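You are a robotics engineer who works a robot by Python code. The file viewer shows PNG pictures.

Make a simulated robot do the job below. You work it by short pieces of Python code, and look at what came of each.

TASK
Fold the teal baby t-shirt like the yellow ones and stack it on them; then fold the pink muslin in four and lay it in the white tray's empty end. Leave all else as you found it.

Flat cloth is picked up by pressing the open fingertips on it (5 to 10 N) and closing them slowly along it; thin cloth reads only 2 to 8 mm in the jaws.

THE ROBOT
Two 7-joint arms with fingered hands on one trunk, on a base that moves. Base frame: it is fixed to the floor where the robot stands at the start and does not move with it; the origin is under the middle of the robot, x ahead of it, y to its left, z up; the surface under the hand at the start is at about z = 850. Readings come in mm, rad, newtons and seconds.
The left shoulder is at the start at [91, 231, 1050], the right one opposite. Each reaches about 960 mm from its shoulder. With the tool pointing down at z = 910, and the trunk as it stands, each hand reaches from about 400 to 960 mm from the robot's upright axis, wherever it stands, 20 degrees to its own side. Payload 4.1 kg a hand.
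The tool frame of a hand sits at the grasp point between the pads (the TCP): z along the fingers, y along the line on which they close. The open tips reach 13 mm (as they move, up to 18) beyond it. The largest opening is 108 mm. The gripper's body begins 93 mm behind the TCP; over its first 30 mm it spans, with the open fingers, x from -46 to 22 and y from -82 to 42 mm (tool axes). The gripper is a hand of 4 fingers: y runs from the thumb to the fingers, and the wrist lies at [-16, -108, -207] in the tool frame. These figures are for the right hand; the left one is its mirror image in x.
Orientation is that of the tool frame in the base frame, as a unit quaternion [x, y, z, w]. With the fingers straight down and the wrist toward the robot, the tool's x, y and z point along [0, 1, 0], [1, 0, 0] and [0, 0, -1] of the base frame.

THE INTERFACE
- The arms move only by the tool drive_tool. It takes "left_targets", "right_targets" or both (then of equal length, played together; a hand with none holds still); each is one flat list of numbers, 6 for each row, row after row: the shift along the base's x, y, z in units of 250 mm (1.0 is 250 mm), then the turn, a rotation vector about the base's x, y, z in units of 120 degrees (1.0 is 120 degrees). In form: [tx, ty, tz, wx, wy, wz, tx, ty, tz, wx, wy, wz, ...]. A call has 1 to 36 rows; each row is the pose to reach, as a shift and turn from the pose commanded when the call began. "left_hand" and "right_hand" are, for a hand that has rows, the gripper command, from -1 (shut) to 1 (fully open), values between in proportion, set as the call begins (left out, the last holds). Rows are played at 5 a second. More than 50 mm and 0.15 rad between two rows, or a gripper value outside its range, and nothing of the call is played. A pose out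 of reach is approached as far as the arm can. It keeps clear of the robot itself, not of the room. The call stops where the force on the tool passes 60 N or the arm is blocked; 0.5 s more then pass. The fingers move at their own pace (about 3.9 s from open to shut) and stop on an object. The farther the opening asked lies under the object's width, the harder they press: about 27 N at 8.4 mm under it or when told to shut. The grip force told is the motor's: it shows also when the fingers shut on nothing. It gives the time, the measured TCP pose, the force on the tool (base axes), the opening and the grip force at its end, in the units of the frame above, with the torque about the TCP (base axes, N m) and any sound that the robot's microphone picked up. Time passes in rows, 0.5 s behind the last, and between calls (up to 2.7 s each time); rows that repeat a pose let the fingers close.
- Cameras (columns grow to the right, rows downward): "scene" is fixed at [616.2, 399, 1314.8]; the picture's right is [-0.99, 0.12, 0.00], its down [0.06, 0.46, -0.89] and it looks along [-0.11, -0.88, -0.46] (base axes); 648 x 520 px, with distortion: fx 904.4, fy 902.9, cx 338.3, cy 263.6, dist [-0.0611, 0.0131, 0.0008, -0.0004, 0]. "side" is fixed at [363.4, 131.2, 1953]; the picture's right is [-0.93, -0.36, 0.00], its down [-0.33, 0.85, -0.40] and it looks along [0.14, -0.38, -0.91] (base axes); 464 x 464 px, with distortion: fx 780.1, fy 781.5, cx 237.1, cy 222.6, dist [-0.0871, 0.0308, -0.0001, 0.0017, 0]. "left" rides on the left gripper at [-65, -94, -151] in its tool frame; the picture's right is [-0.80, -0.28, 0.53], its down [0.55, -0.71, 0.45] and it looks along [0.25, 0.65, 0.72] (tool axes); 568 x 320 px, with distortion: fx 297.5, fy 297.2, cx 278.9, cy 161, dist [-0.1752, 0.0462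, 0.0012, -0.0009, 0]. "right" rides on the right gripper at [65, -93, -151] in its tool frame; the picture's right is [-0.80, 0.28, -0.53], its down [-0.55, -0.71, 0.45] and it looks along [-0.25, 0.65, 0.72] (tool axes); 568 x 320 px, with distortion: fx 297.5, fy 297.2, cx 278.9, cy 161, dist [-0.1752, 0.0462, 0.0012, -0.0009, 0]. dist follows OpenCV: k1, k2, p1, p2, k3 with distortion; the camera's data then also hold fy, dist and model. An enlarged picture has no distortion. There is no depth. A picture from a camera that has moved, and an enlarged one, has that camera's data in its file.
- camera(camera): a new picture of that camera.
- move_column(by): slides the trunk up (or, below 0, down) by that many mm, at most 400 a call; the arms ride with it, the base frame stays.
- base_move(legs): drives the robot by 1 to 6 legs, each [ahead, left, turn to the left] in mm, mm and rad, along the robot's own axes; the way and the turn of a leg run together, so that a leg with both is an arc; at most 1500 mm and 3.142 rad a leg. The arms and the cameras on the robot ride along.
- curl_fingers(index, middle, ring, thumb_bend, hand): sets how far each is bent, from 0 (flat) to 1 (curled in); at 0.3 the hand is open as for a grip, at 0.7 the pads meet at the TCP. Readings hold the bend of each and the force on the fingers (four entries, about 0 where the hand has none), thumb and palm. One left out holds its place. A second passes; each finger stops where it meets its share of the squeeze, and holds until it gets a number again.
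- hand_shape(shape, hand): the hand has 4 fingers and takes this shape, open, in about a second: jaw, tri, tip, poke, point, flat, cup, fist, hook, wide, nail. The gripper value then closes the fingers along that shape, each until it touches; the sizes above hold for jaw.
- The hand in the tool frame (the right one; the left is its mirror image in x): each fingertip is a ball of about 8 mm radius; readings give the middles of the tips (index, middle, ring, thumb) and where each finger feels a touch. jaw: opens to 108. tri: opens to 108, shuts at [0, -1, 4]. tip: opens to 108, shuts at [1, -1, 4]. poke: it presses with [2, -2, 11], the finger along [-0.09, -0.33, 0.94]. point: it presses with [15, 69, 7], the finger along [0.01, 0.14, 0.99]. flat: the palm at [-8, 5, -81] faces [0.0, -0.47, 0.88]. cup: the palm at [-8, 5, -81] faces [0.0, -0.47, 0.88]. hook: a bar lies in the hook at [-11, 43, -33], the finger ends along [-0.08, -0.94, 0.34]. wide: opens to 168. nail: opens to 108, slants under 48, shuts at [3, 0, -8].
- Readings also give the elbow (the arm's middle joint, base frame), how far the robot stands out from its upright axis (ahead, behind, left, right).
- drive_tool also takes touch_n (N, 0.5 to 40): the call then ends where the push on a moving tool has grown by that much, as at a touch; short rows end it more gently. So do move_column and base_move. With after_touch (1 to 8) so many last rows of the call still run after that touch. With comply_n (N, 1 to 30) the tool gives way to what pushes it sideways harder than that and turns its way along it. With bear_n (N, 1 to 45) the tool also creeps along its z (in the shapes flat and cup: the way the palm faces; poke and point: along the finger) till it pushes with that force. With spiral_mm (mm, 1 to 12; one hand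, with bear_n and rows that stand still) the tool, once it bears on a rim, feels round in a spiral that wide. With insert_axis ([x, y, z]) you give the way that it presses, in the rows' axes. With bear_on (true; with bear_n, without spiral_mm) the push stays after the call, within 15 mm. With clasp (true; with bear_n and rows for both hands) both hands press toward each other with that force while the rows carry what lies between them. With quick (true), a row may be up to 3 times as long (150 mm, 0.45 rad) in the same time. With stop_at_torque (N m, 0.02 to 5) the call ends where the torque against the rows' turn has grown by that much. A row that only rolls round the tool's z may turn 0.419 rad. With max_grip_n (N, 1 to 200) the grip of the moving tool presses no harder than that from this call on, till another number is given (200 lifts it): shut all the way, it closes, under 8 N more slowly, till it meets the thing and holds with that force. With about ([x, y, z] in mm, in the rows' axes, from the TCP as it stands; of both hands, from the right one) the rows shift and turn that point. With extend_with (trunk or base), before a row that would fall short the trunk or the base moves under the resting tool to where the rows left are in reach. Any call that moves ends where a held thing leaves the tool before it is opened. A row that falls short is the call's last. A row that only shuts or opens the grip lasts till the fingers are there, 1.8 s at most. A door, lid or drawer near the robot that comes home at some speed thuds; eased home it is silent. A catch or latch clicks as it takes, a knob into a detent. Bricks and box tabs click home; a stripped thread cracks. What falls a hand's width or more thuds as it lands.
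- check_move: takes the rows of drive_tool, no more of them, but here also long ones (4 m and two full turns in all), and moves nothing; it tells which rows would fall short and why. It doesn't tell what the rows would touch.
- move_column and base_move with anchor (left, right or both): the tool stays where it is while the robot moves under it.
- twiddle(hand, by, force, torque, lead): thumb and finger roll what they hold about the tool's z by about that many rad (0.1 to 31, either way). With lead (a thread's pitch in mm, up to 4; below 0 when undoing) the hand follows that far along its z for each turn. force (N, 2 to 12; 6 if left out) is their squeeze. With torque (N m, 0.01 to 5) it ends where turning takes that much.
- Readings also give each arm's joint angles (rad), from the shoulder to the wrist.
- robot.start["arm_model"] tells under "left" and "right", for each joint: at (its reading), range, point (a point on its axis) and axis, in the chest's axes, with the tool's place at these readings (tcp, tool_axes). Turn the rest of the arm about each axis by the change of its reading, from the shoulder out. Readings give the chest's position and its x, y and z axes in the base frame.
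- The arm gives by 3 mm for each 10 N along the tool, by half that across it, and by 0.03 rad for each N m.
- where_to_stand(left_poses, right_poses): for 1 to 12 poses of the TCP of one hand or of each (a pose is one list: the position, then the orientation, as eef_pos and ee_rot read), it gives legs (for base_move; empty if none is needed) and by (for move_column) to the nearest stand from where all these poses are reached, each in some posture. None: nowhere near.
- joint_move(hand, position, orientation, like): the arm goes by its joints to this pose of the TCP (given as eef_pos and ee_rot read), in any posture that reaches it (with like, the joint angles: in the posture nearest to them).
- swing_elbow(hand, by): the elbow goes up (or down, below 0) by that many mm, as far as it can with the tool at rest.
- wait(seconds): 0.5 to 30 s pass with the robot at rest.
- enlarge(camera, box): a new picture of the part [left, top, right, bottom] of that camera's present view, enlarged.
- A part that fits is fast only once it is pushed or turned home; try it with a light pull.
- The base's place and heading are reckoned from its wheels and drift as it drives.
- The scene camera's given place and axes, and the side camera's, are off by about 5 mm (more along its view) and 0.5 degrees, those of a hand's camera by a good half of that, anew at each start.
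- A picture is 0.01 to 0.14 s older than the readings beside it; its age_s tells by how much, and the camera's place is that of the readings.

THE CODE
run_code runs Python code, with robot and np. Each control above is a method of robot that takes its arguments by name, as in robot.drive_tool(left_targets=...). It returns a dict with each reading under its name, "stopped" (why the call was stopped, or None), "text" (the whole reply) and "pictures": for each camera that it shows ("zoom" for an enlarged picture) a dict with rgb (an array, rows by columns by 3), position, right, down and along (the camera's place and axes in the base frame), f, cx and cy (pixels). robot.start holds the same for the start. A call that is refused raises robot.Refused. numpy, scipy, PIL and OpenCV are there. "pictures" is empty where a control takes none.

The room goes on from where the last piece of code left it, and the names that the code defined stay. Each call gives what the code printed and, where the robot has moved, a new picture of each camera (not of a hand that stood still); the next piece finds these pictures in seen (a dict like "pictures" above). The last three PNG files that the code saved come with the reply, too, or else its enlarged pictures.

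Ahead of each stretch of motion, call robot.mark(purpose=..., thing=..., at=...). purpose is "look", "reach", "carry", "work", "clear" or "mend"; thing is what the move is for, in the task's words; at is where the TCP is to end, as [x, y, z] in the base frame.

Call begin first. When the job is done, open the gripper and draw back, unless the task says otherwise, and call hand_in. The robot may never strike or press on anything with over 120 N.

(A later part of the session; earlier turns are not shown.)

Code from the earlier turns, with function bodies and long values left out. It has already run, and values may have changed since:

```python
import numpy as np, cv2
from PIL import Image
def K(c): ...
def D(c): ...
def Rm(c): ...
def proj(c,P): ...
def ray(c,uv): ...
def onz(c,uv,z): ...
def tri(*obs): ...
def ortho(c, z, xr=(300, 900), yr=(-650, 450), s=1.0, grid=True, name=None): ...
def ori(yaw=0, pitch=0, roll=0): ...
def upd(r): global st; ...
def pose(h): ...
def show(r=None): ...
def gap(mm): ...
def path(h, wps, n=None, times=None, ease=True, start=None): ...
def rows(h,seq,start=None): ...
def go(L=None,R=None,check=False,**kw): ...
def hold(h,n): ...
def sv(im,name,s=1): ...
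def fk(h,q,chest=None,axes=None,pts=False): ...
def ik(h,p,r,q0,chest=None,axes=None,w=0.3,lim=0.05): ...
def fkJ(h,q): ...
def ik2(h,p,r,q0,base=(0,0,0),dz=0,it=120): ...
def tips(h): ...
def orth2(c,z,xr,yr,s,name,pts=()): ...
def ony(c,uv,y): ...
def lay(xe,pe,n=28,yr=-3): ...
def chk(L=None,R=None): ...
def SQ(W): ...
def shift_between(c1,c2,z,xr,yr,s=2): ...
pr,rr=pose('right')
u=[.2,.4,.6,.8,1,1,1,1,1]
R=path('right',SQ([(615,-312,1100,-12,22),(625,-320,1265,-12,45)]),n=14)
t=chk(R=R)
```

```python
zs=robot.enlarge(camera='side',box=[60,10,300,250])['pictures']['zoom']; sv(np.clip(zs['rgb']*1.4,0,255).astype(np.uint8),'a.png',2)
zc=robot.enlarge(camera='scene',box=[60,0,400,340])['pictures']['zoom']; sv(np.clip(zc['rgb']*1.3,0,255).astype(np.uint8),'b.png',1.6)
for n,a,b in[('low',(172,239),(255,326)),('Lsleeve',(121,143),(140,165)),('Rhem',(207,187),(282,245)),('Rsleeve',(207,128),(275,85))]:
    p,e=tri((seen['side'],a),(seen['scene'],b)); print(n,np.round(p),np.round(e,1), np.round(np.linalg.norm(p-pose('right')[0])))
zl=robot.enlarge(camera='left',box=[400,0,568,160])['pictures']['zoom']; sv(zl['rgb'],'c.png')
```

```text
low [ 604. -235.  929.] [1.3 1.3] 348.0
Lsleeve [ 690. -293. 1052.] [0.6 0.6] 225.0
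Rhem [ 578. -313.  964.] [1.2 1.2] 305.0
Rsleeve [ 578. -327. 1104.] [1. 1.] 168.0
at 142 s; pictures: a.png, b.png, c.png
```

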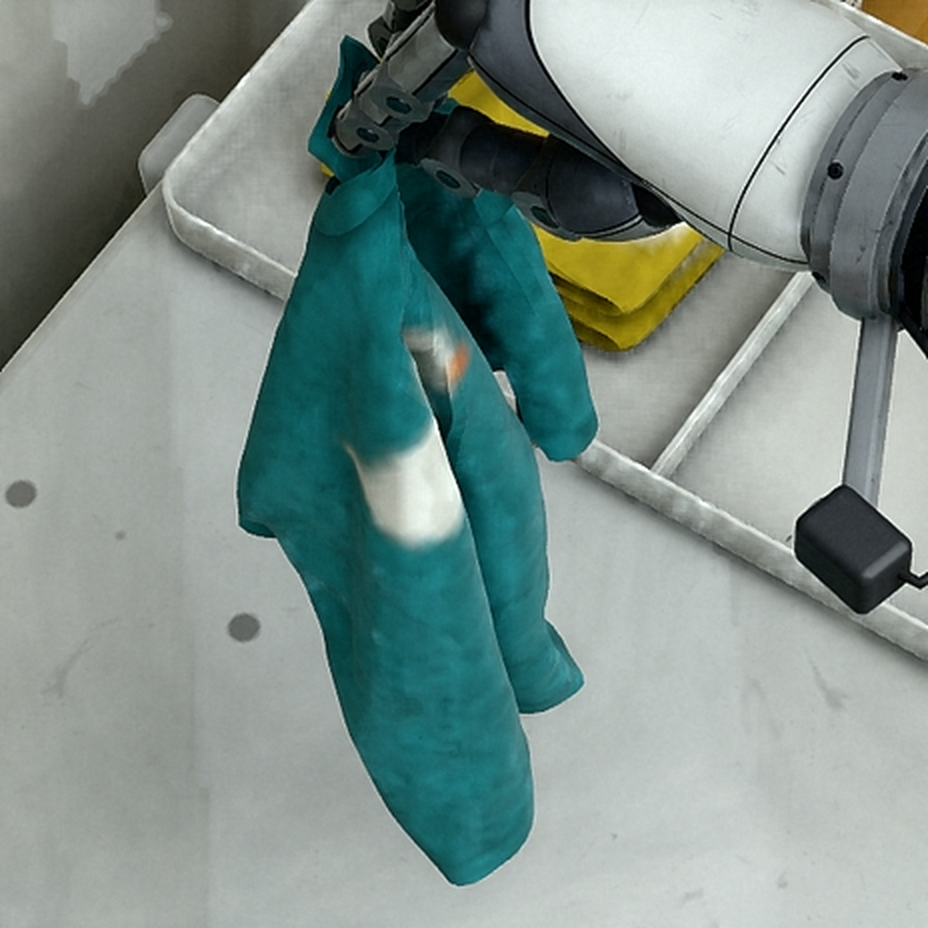

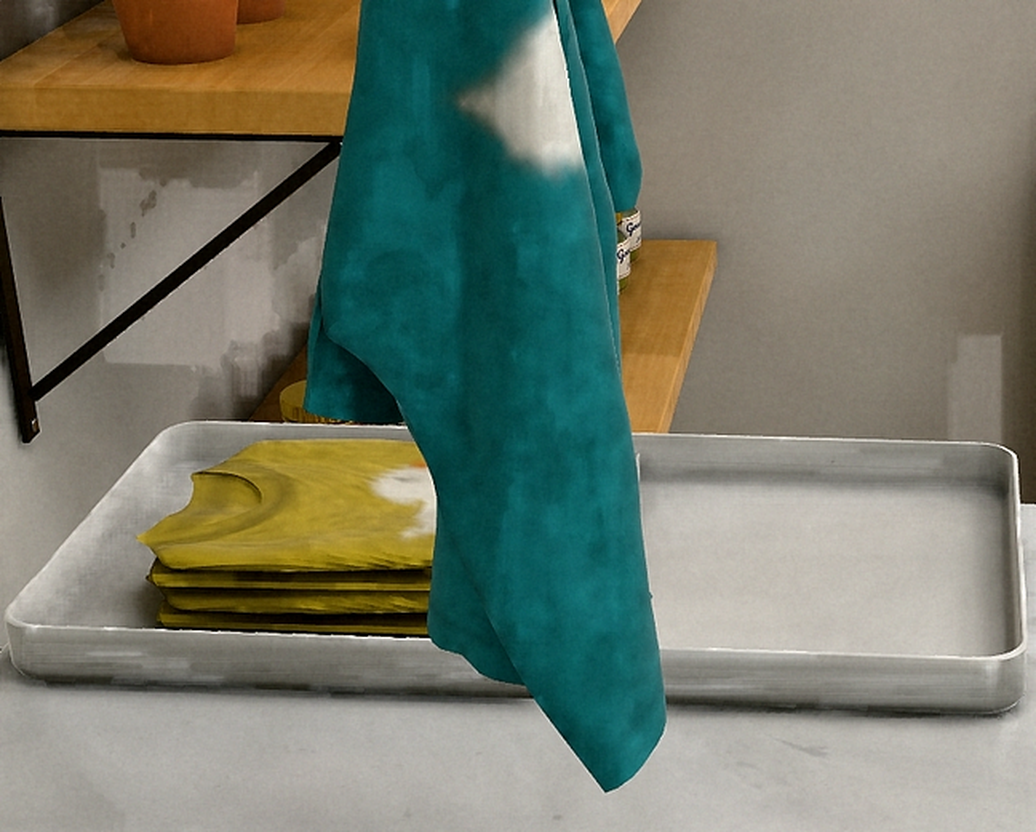

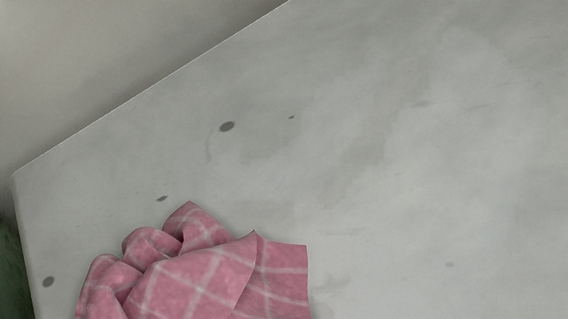

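```python
R=path('right',SQ([(595,-210,1250,-12,43),(580,-105,1208,-12,38),(578,-135,1172,-12,35),(572,-205,1088,-12,28),(564,-290,985,-12,18),(556,-365,912,-12,10),(552,-390,888,-12,8)]),n=30,times=[4,9,12,17,22,27,30])
t=chk(R=R); print(t)
if t.startswith('every'):
    robot.mark(purpose='mend',thing='teal baby t-shirt',at=[552,-390,888])
    r=go(None,R)
    zs=robot.enlarge(camera='side',box=[70,150,310,390])['pictures']['zoom']; sv(np.clip(zs['rgb']*1.4,0,255).astype(np.uint8),'a.png',2)
    zc=robot.enlarge(camera='scene',box=[100,250,460,520])['pictures']['zoom']; sv(np.clip(zc['rgb']*1.3,0,255).astype(np.uint8),'b.png',1.6)
```

```text
right hand would fall short: row 9, 10, 11 (row 9: the arm would meet the robot's body; short by 18.0 mm and 0.017 rad; another posture of the arm reaches the last pose; with extend_with the robot looks for a place from which the rows are in reach)
at 142 s; pictures: scene, side
```

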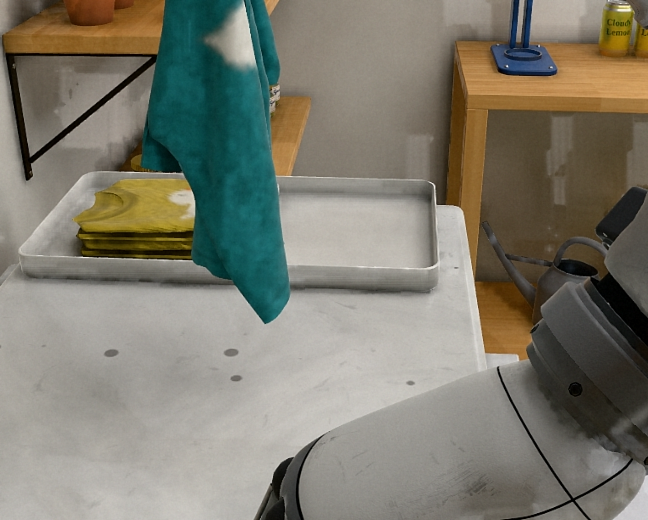

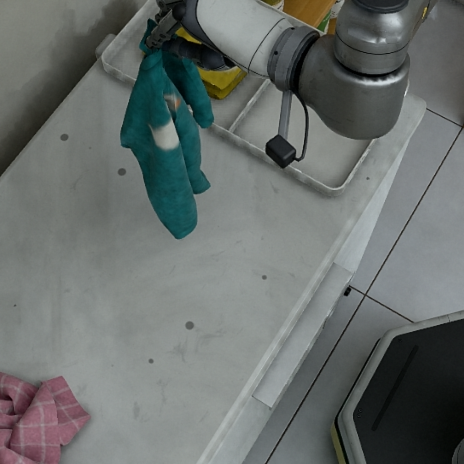

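```python
for x0,p0,yw in[(600,25,-12),(600,25,0),(615,20,0)]:
    R=path('right',SQ([(612,-215,1248,(yw-12)/2,35),(x0,-115,1206,yw,p0),(x0-3,-142,1172,yw,p0),(x0-12,-208,1088,(yw-12)/2,22),(x0-24,-292,985,-12,16),(x0-35,-365,912,-12,10),(x0-39,-392,888,-12,8)]),n=30,times=[4,9,12,17,22,27,30])
    t=chk(R=R); print(x0,p0,yw,t)
    if t.startswith('every'): break
if t.startswith('every'):
    robot.mark(purpose='mend',thing='teal baby t-shirt',at=[x0-39,-392,888])
    r=go(None,R)
    zs=robot.enlarge(camera='side',box=[70,150,310,390])['pictures']['zoom']; sv(np.clip(zs['rgb']*1.4,0,255).astype(np.uint8),'a.png',2)
    zc=robot.enlarge(camera='scene',box=[100,250,460,520])['pictures']['zoom']; sv(np.clip(zc['rgb']*1.3,0,255).astype(np.uint8),'b.png',1.6)
```

```text
600 25 -12 right hand would fall short: row 9, 10, 11 (row 9: the arm would meet the robot's body; short by 14.0 mm and 0.017 rad; another posture of the arm reaches the last pose; with extend_with the robot looks for a place from which the rows are in reach)
600 25 0 every row is in reach
stopped: None t 148.3
left [575.2, 171.2, 1014.6] F [-0.1, 0.2, -0.1] gap 49.5 grip 0.0 ff [0.0, 0.0, 0.0, 0.0, 0.1, 0.0] q [ 1.58  2.05 -1.41  1.74 -1.41  1.01 -2.9 ]
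right [560.7, -392.5, 887.3] F [1.4, 1.0, -1.5] gap 0.0 grip 26.9 ff [0.0, 0.0, 0.1, 0.0, 0.0, 0.0] q [ 1.64  0.72 -1.25  1.93 -2.17  1.58 -1.56]
at 148 s; pictures: scene, right, side, a.png, b.png
```

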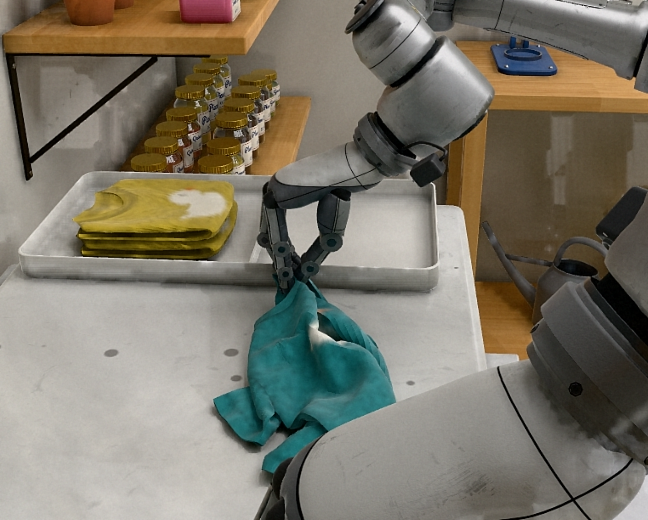

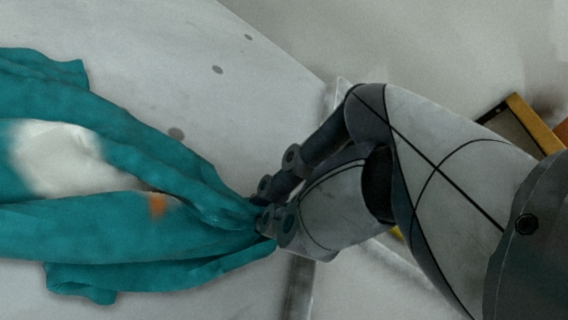

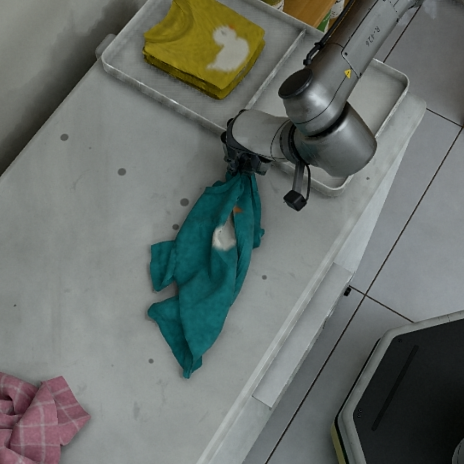

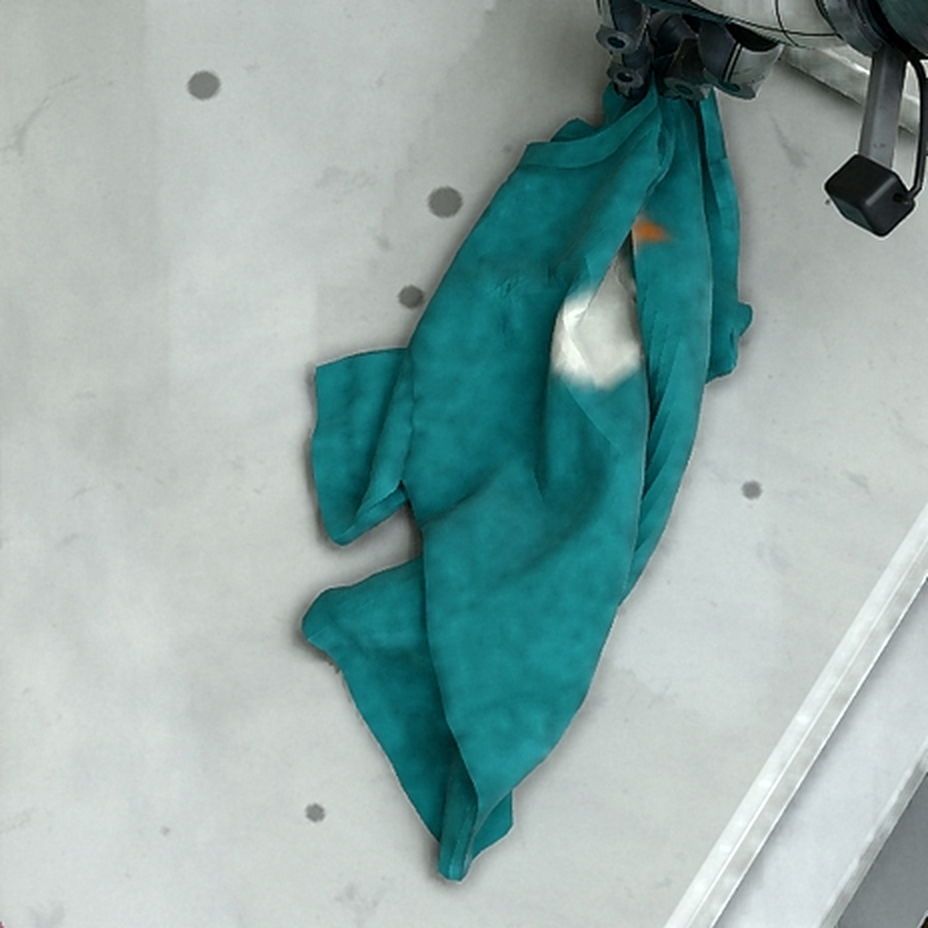

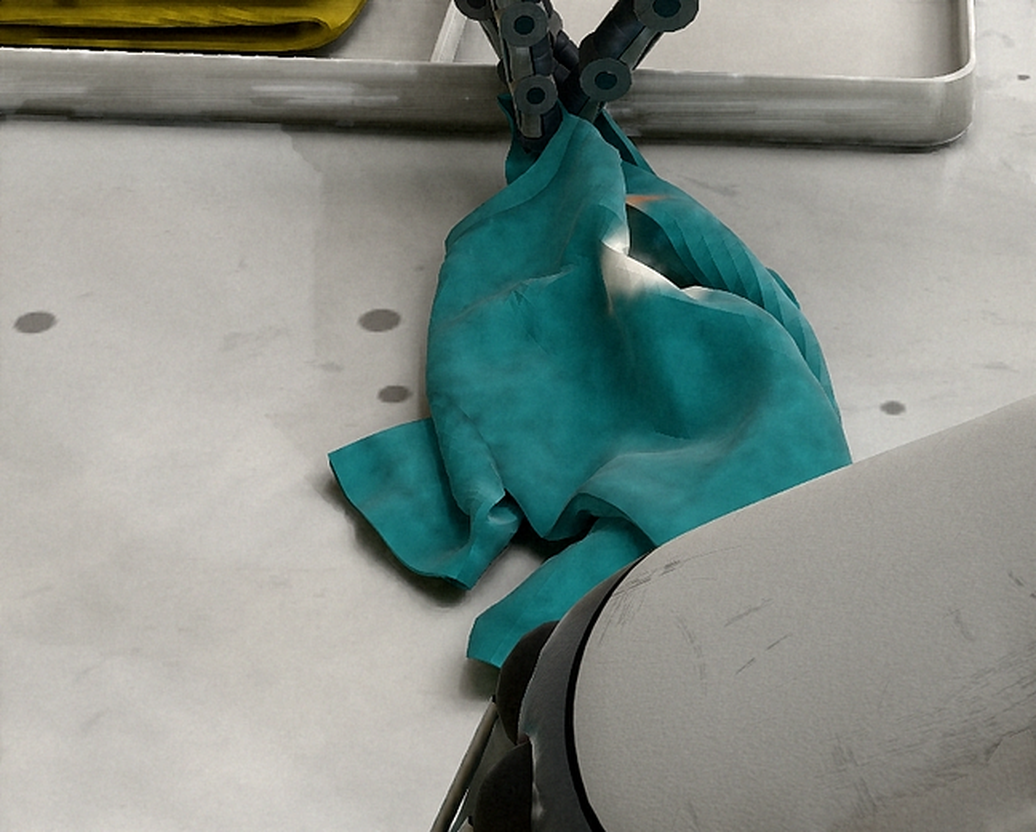

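```python
ortho(zs,857,(440,720),(-420,0),2.5,name='a.png')
for n,a,b in[('tip',(318,368),(330,455)),('cuff low',(342,543),(466,588)),('underarm',(420,527),(545,538)),('pleat',(305,628),(468,650))]:
    p,e=tri((zs,(a[0]/2,a[1]/2)),(zc,(b[0]/1.6,b[1]/1.6))); print(n,np.round(p),np.round(e,1))
print(onz(zs,(455/2,878/2),858))
z=robot.enlarge(camera='side',box=[150,320,220,390])['pictures']['zoom']; sv(np.clip(z['rgb']*1.5,0,255).astype(np.uint8),'b.png',1.5)
```

```text
tip [ 644. -239.  856.] [0.7 0.7]
cuff low [ 607. -176.  853.] [0.9 0.9]
underarm [ 582. -193.  855.] [0.5 0.5]
pleat [ 606. -138.  862.] [0.9 0.9]
[[516.4170306  -70.99848847 858.        ]]
at 148 s; pictures: a.png, b.png
```

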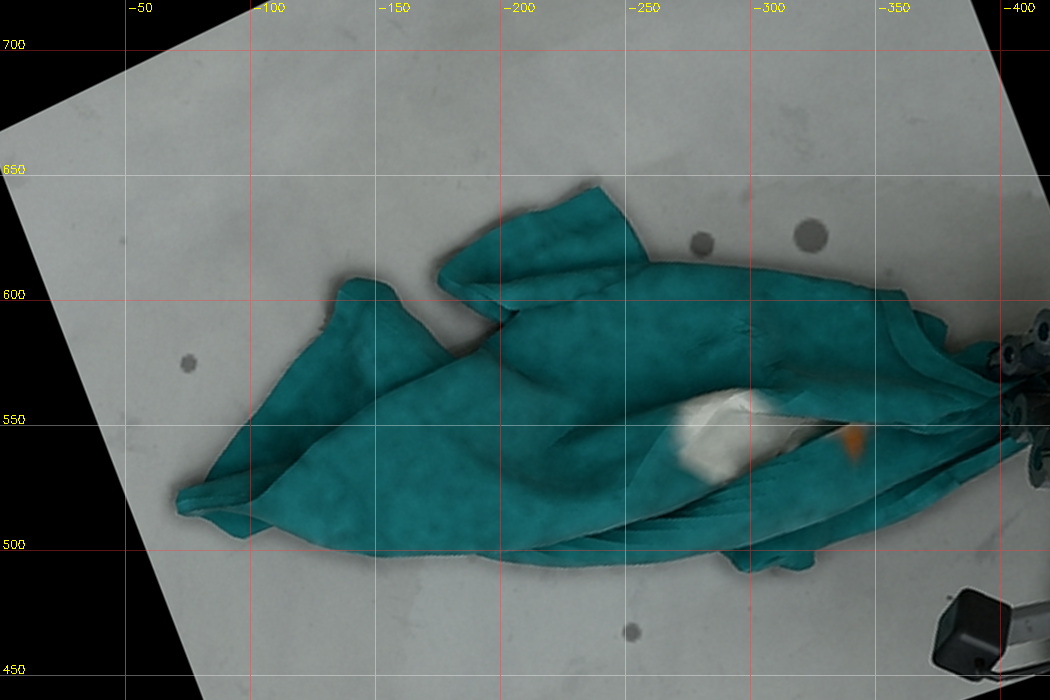

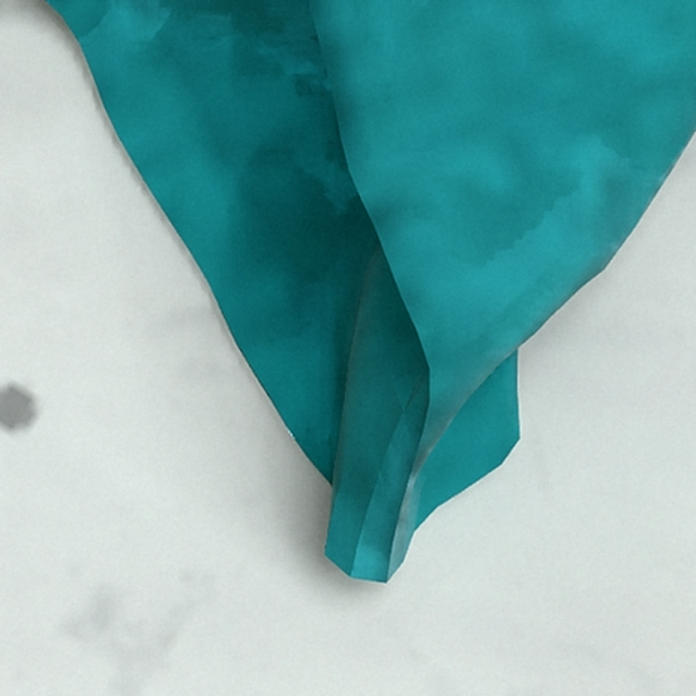

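```python
n=18
R=path('right',SQ([(561,-392,889,-12,8),(566,-385,915,-10,6),(610,-290,935,2,2),(640,-226,900,10,0)]),n=n,times=[4,7,13,18],ease=False)
L=path('left',SQ([(545,10,985,6,2),(528,-85,918,12,0)]),n=n)
t=chk(L,R); print(t)
if t.startswith('every'):
    robot.mark(purpose='mend',thing='teal baby t-shirt',at=[640,-226,900])
    r=go(L,R,left_hand=gap(30),right_hand=gap(30))
```

```text
every row is in reach
stopped: None t 152.6
left [527.8, -85.6, 918.8] F [0.8, 0.3, 0.2] gap 30.0 grip 0.1 ff [0.0, 0.0, 0.0, 0.0, 0.0, 0.1] q [ 1.63  1.54 -1.32  2.23 -1.85  1.45 -1.68]
right [640.0, -225.7, 900.6] F [-0.5, 0.5, -1.6] gap 28.8 grip 0.0 ff [0.0, 0.0, 0.0, 0.0, 0.0, 0.0] q [ 1.7   0.35 -1.2   1.29 -1.99  1.31 -2.14]
at 153 s; pictures: scene, right, left, side
```

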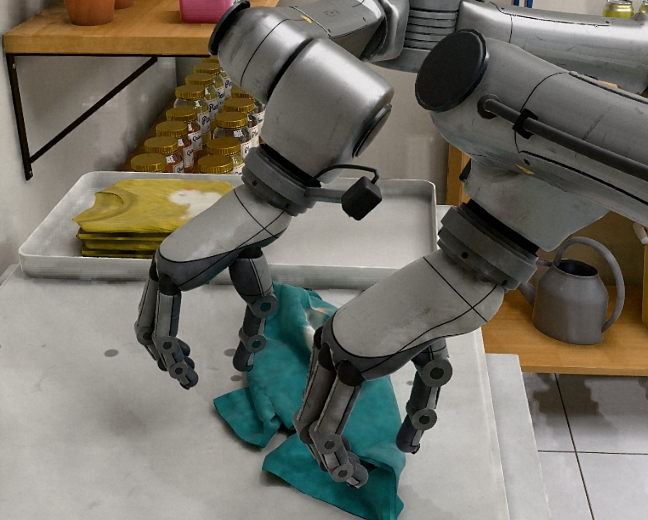

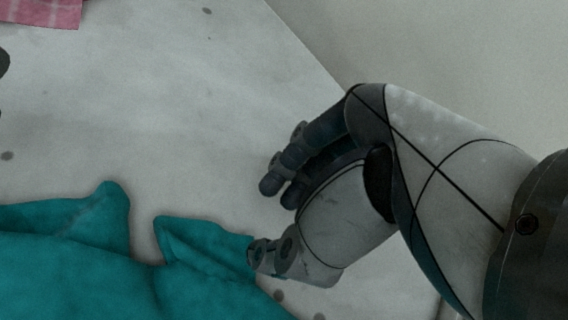

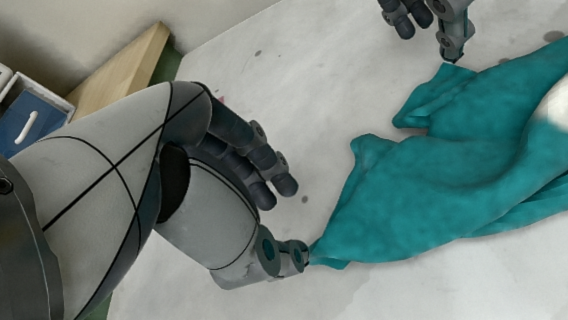

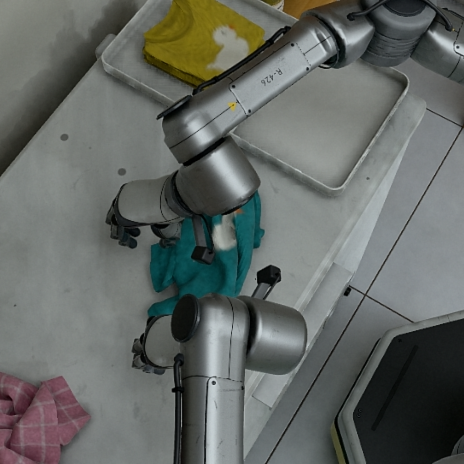

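```python
zc=robot.enlarge(camera='scene',box=[250,420,430,520])['pictures']['zoom']; sv(np.clip(zc['rgb']*1.4,0,255).astype(np.uint8),'a.png',1.5)
zl=robot.enlarge(camera='left',box=[270,120,480,290])['pictures']['zoom']; sv(np.clip(zl['rgb']*1.3,0,255).astype(np.uint8),'b.png',1.7)
P=np.r_[tips('left'),tips('right')]; print(np.round(P))
a=orth2(seen['left'],860,(470,690),(-280,-40),2.5,None,P); b=orth2(seen['right'],856,(470,690),(-280,-40),2.5,None,P)
Image.fromarray(np.hstack([a,b])).save('c.png')
```

```text
[[ 553.  -90.  914.]
 [ 548.  -71.  915.]
 [ 545.  -54.  918.]
 [ 504.  -89.  916.]
 [ 660. -213.  896.]
 [ 665. -232.  897.]
 [ 668. -250.  901.]
 [ 617. -230.  898.]]
at 153 s; pictures: a.png, b.png, c.png
```

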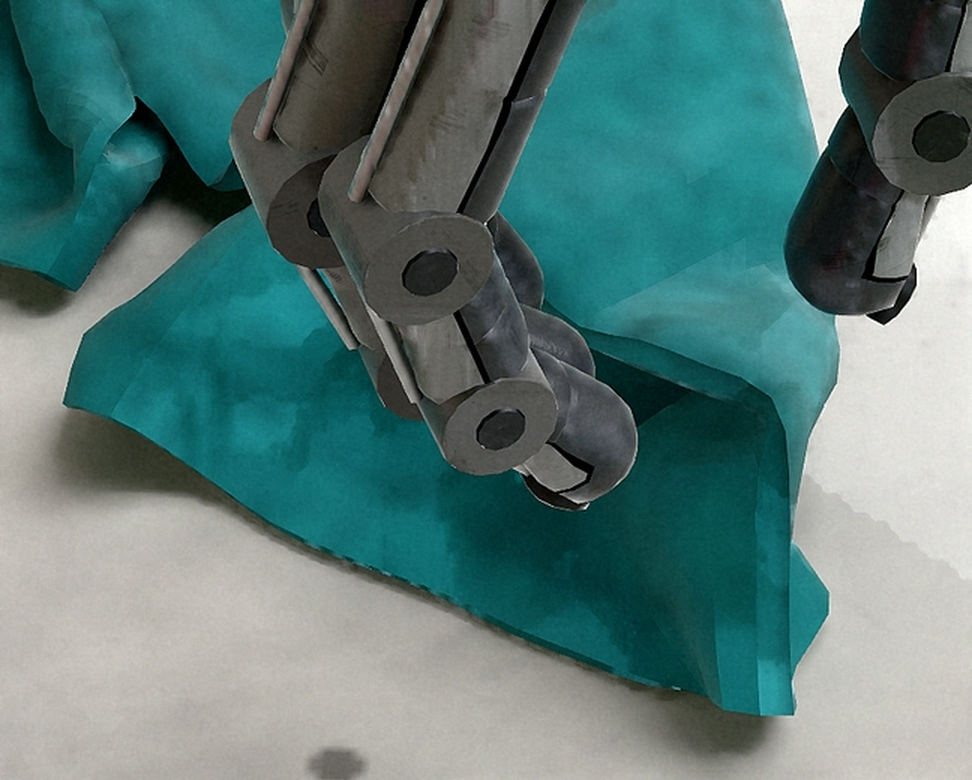

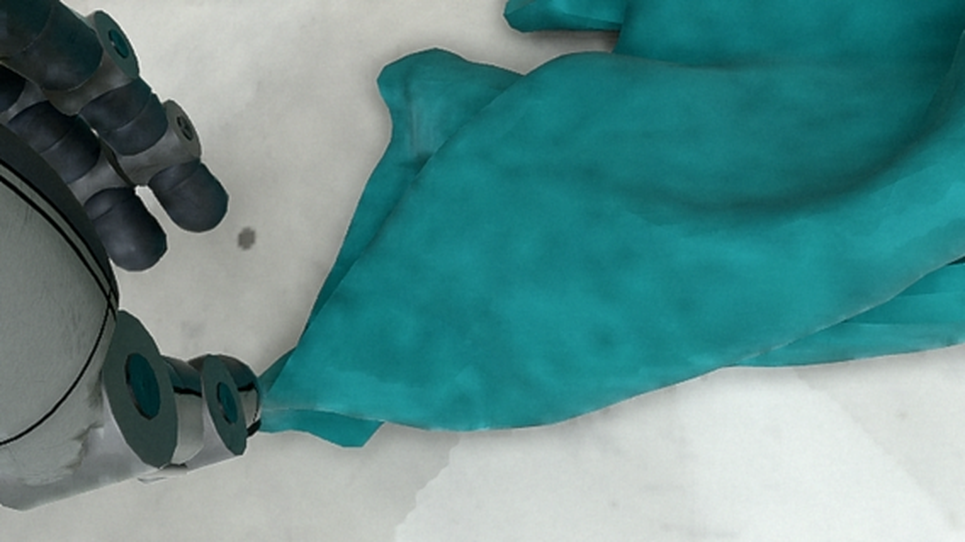

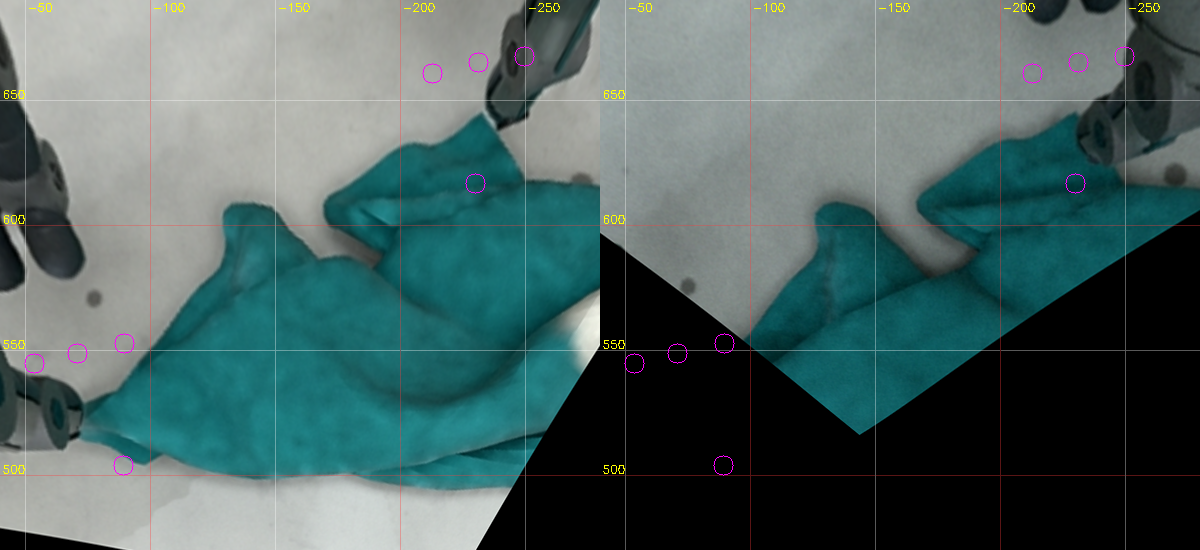

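```python
for n,a,b in[('tip',(458,879),(775,713)),('knee',(479,800),(765,400)),('low',(512,832),(828,610))]:
    p,e=tri((zs,(a[0]/2,a[1]/2)),(zc,(b[0]/1.5,b[1]/1.5))); print(n,np.round(p),np.round(e,1))
print(tri((zc,(828/1.5,610/1.5)),(zl,(362/1.7,446/1.7))))
print(tri((zc,(765/1.5,400/1.5)),(zl,(272/1.7,392/1.7))))
for n,p in[('spot side',onz(zs,(315/2,812/2),851.5)),('spot scene',onz(zc,(338/1.5,765/1.5),851.5)),('spot left',onz(zl,(246/1.7,238/1.7),851.5))]: print(n,np.round(p,1))
```

```text
tip [517. -72. 855.] [1. 1.]
knee [515. -95. 888.] [0.4 0.4]
low [505. -96. 849.] [0.7 0.7]
(array([506.16777439, -95.13043306, 850.78039397]), [0.22756261283618348, 0.22756261283618334])
(array([514.56397896, -90.95946111, 890.9199188 ]), [1.9778267964759153, 1.9778267964760625])
spot side [[575.5 -76.4 851.5]]
spot scene [[575.  -73.8 851.5]]
spot left [[575.2 -74.1 851.5]]
at 153 s; pictures: none, as the robot has not moved
```

```python
robot.mark(purpose='mend',thing='teal baby t-shirt',at=[640,-220,864])
L=path('left',SQ([(517,-90,900,8,0),(515,-91,877,8,0)]),n=6)
R=path('right',SQ([(640,-220,884,10,1),(640,-220,872,10,1)]),n=6)
r=go(L,R)
r=go(None,hold('right',4),bear_n=7)
r=go(None,hold('right',7),bear_n=7,right_hand=-1)
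r=go(hold('left',6),None,left_hand=-1)
robot.enlarge(camera='scene',box=[170,330,450,520])
robot.enlarge(camera='left',box=[230,150,420,300])
robot.enlarge(camera='right',box=[160,150,350,300])
```

```text
stopped: None t 154.2
left [514.9, -90.6, 876.1] F [-0.1, 0.5, 0.4] gap 30.0 grip 0.1 ff [0.0, 0.1, 0.1, 0.1, 0.0, 0.0] q [ 1.55  1.53 -1.34  2.31 -1.95  1.39 -1.64]
right [640.7, -220.1, 871.6] F [-1.0, -0.2, 0.6] gap 28.8 grip 0.1 ff [0.0, 0.0, 0.0, 0.0, 0.0, 0.0] q [ 1.68  0.33 -1.23  1.31 -2.04  1.27 -2.1 ]
stopped: None t 155.4
left [514.6, -90.5, 876.6] F [-0.3, 0.6, 0.3] gap 30.0 grip 0.1 ff [0.0, 0.0, 0.1, 0.1, 0.0, 0.0] q [ 1.55  1.53 -1.34  2.31 -1.95  1.39 -1.64]
right [640.4, -220.0, 863.4] F [-0.4, -1.1, 4.3] gap 29.1 grip 0.1 ff [0.0, 0.0, 0.0, 0.1, 0.1, 0.0] q [ 1.66  0.33 -1.24  1.31 -2.05  1.26 -2.09]
stopped: None t 159.2
left [514.4, -90.5, 876.7] F [0.0, 0.2, 0.4] gap 30.0 grip 0.1 ff [0.1, 0.0, 0.0, 0.0, 0.0, 0.0] q [ 1.55  1.53 -1.34  2.31 -1.95  1.38 -1.64]
right [640.1, -219.9, 862.4] F [-1.1, -1.9, 7.4] gap 0.0 grip 26.9 ff [0.0, 0.1, 0.0, 0.0, 0.0, 0.0] q [ 1.66  0.33 -1.24  1.31 -2.05  1.26 -2.09]
stopped: None t 162.4
left [514.4, -90.5, 876.7] F [0.1, 0.0, 0.5] gap 0.0 grip 27.6 ff [0.1, 0.0, 0.1, 0.0, 0.0, 0.0] q [ 1.55  1.53 -1.34  2.31 -1.95  1.38 -1.65]
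right [640.1, -219.8, 862.4] F [-1.0, -1.4, 7.1] gap 0.0 grip 27.3 ff [0.0, 0.1, 0.0, 0.0, 0.0, 0.0] q [ 1.66  0.33 -1.24  1.31 -2.05  1.26 -2.09]
at 162 s; pictures: scene, right, left, side, 212_zoom.png, 213_zoom.png, 214_zoom.png
```

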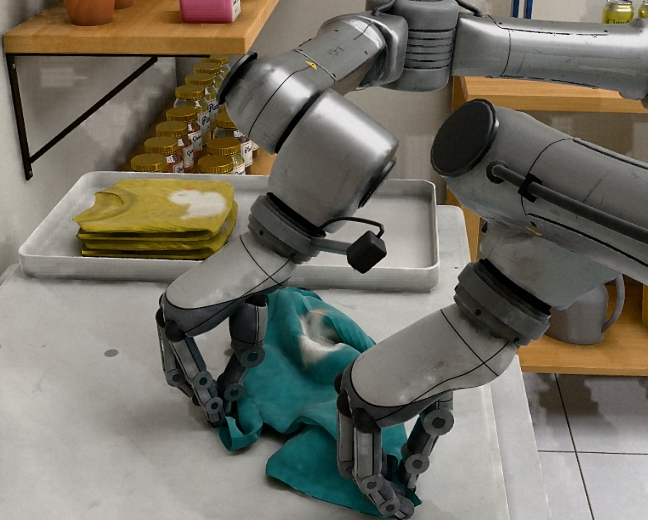

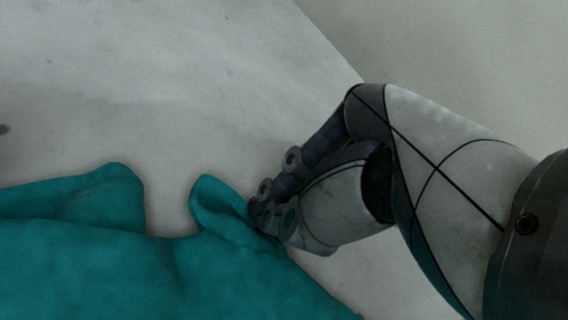

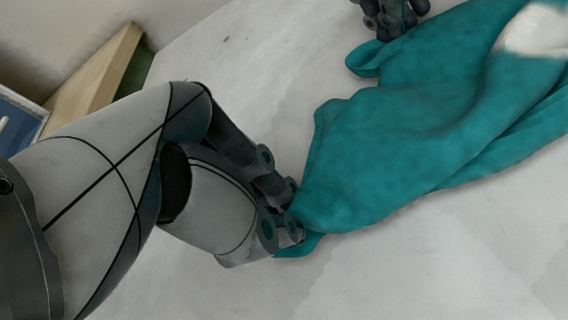

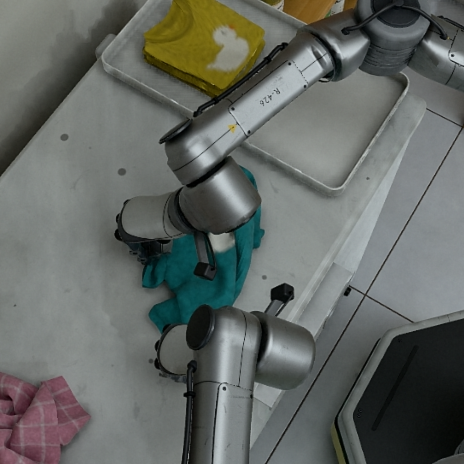

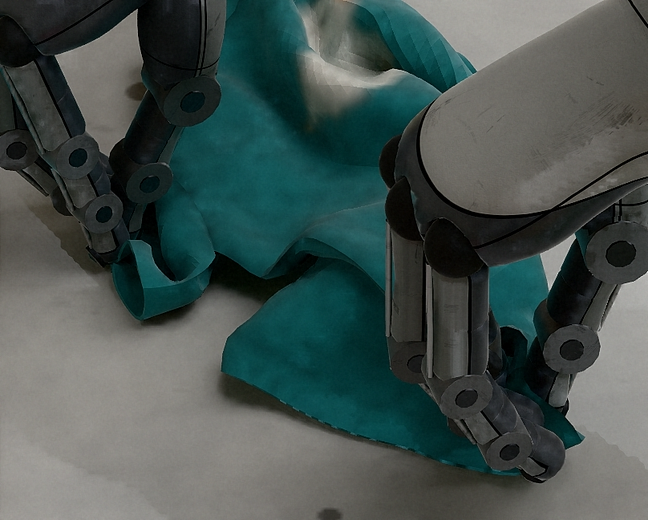

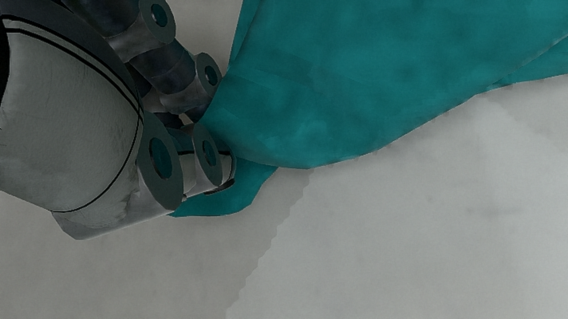

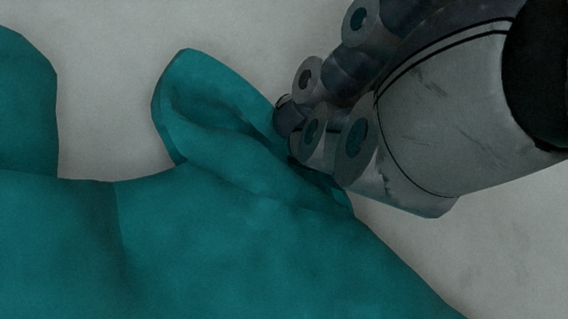

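```python
C=np.array([620,-228.]); U=np.array([np.cos(np.radians(-20)),np.sin(np.radians(-20))]); V=np.array([-U[1],U[0]])
def UV(u,v,z,*o): p=C+u*U+v*V; return (p[0],p[1],z)+tuple(o)
L=path('left',SQ([(530,-88,915,5,2),(600,-85,985,-6,12),UV(30,148,1110,-20,28)]),n=16,times=[4,9,16])
R=path('right',SQ([(638,-228,915,6,2),(625,-280,1030,-6,14),UV(30,-66,1178,-20,32)]),n=16,times=[4,9,16])
t=chk(L,R); print(t)
if t.startswith('every'):
    robot.mark(purpose='mend',thing='teal baby t-shirt',at=list(UV(30,-66,1298)))
    r=go(L,R)
    if r['stopped'] is None:
        r=upd(robot.move_column(by=120)); show(r)
```

```text
every row is in reach
stopped: None t 166.2
left [700.2, -99.4, 1110.0] F [-1.3, -0.3, 0.1] gap 0.0 grip 27.1 ff [0.0, 0.0, 0.0, 0.0, 0.0, 0.0] q [ 1.64  1.56 -1.18  1.74 -1.72  0.82 -2.58]
right [626.7, -300.7, 1174.7] F [-4.0, -1.4, -0.7] gap 0.0 grip 2.5 ff [0.0, 0.0, 0.1, 0.0, 0.0, 0.1] q [ 2.15  0.51 -1.22  1.45 -2.2   1.73 -1.7 ]
stopped: None t 168.4
left [700.7, -99.0, 1228.3] F [-1.5, -1.2, 0.7] gap 0.0 grip 26.9 ff [0.0, 0.1, 0.1, 0.0, 0.0, 0.1] q [ 1.66  1.56 -1.21  1.74 -1.72  0.82 -2.58]
right [627.3, -299.9, 1294.0] F [-2.7, -1.7, -2.2] gap 0.0 grip 3.1 ff [0.1, 0.0, 0.0, 0.0, 0.0, 0.0] q [ 2.14  0.51 -1.21  1.45 -2.21  1.74 -1.71]
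at 169 s; pictures: scene, right, left, side
```

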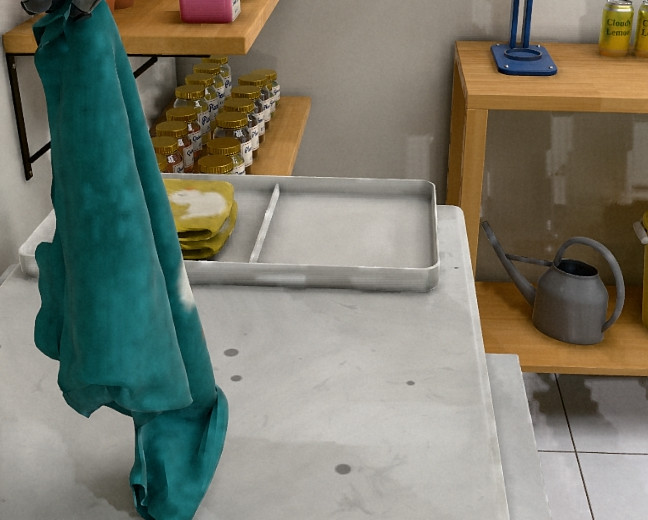

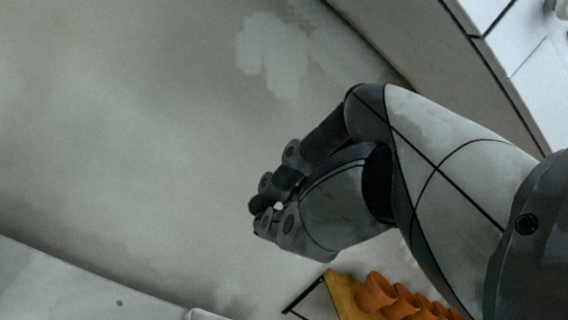

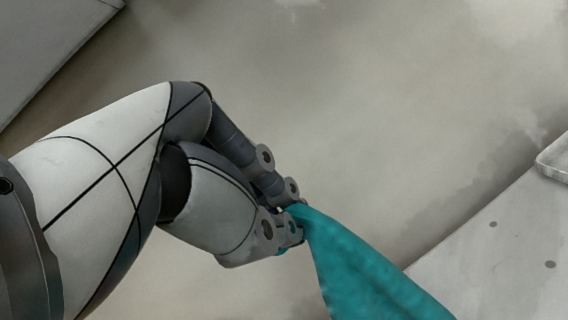

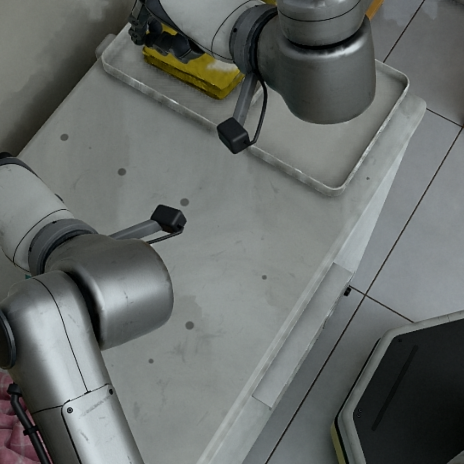

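```python
zc=robot.enlarge(camera='scene',box=[0,150,330,520])['pictures']['zoom']; sv(np.clip(zc['rgb']*1.4,0,255).astype(np.uint8),'a.png',1.7)
zc2=robot.enlarge(camera='scene',box=[0,0,300,260])['pictures']['zoom']; sv(np.clip(zc2['rgb']*1.4,0,255).astype(np.uint8),'b.png',1.4)
for y in(-60,-100,-150): print(y,np.round(ony(seen['scene'],[(37,345),(55,358),(85,416),(190,403),(140,515),(227,400),(186,285),(36,255)],y)).tolist())
```

```text
-60 [[735.0, -60.0, 1032.0], [726.0, -60.0, 1022.0], [714.0, -60.0, 979.0], [650.0, -60.0, 983.0], [690.0, -60.0, 896.0], [628.0, -60.0, 984.0], [646.0, -60.0, 1066.0], [727.0, -60.0, 1090.0]]
-100 [[745.0, -100.0, 1008.0], [735.0, -100.0, 997.0], [723.0, -100.0, 950.0], [653.0, -100.0, 955.0], [696.0, -100.0, 860.0], [629.0, -100.0, 955.0], [649.0, -100.0, 1044.0], [736.0, -100.0, 1071.0]]
-150 [[758.0, -150.0, 977.0], [747.0, -150.0, 965.0], [733.0, -150.0, 913.0], [657.0, -150.0, 918.0], [704.0, -150.0, 814.0], [630.0, -150.0, 919.0], [652.0, -150.0, 1017.0], [748.0, -150.0, 1046.0]]
at 171 s; pictures: a.png, b.png
```

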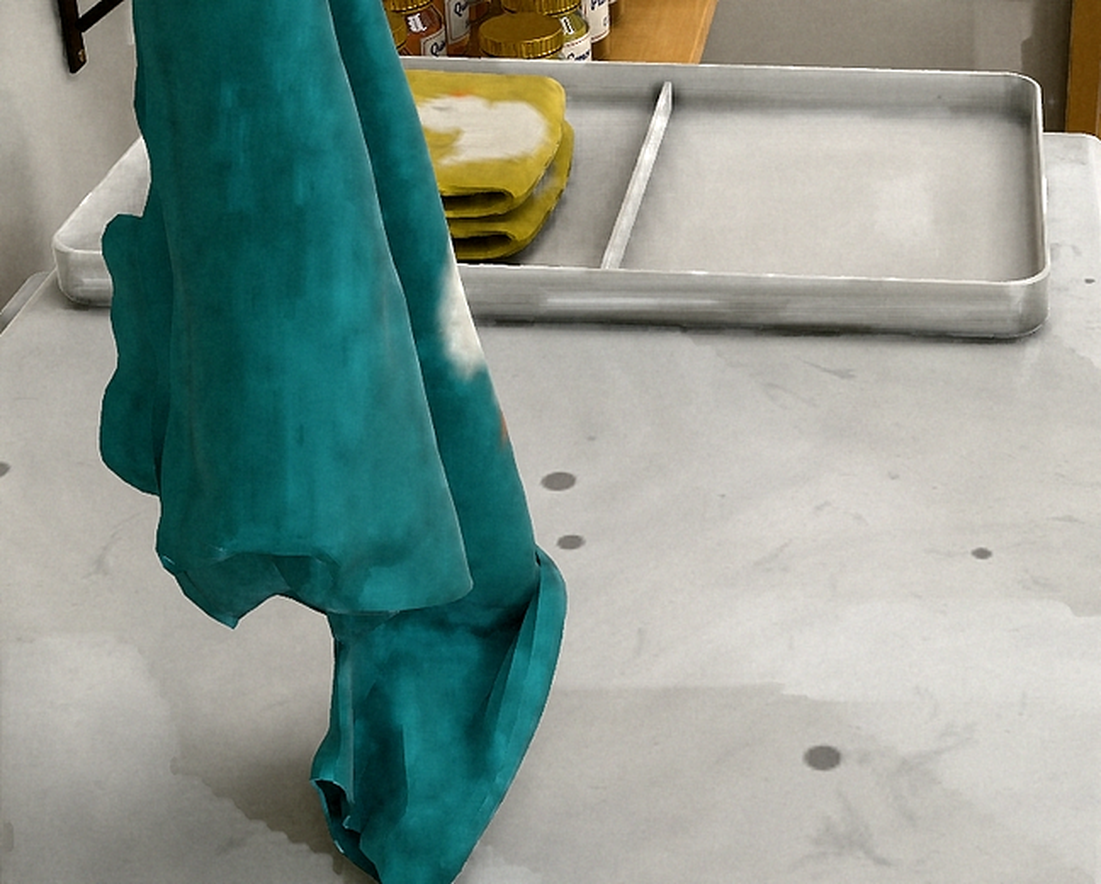

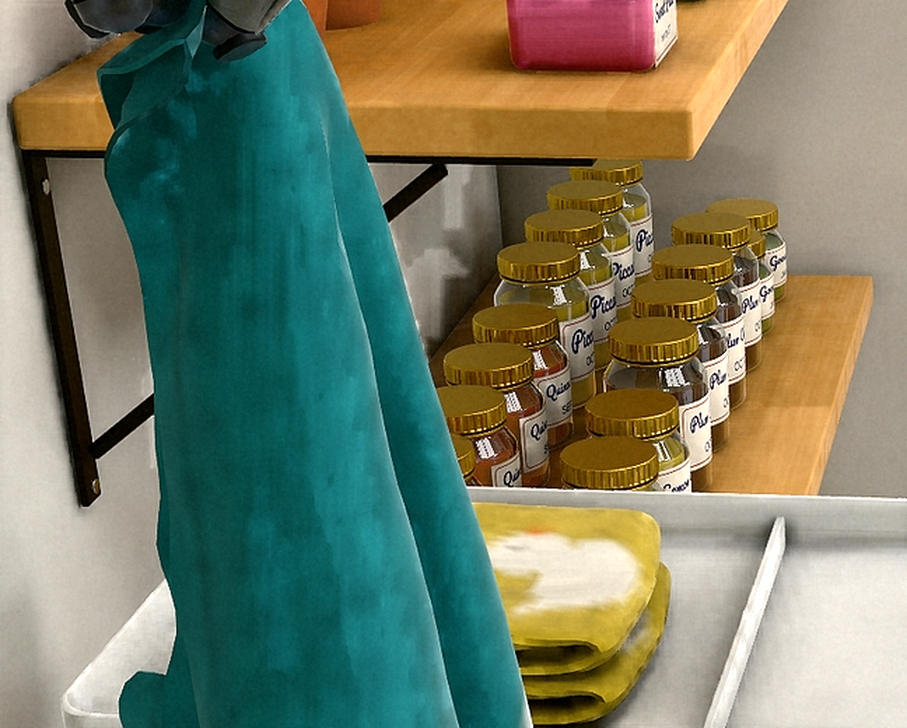

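```python
n=32
L=path('left',SQ([(670,-250,1250,-16,28),(630,-395,1238,-12,26),(622,-365,1195,-12,26),(605,-275,1095,-12,22),(585,-170,985,-12,15),(568,-75,905,-12,8),(560,-35,885,-12,6)]),n=n,times=[5,10,13,18,24,29,32])
R=path('right',SQ([(590,-480,1230,-16,26),(560,-590,1100,-12,15),(560,-590,1060,-12,12),(600,-480,1000,-8,6),(650,-370,960,-4,2)]),n=n,times=[4,9,16,25,32])
t=chk(L,R); print(t)
if t.startswith('every'):
    robot.mark(purpose='mend',thing='teal baby t-shirt',at=[560,-35,885])
    r=go(L,R,right_hand=gap(44))
    zs=robot.enlarge(camera='side',box=[70,120,330,380])['pictures']['zoom']; sv(np.clip(zs['rgb']*1.4,0,255).astype(np.uint8),'a.png',2)
```

```text
every row is in reach
stopped: None t 177.7
left [558.9, -35.0, 886.3] F [-0.2, 0.9, 0.2] gap 0.0 grip 27.1 ff [0.0, 0.0, 0.0, 0.1, 0.0, 0.0] q [ 1.34  1.65 -1.56  2.2  -2.3   0.76 -1.93]
right [648.4, -370.2, 960.4] F [-1.5, -2.3, -0.8] gap 43.5 grip 0.0 ff [0.1, 0.0, 0.0, 0.0, 0.1, 0.1] q [ 1.59  0.62 -1.31  1.54 -2.1   1.29 -1.9 ]
at 178 s; pictures: scene, right, left, side, a.png
```

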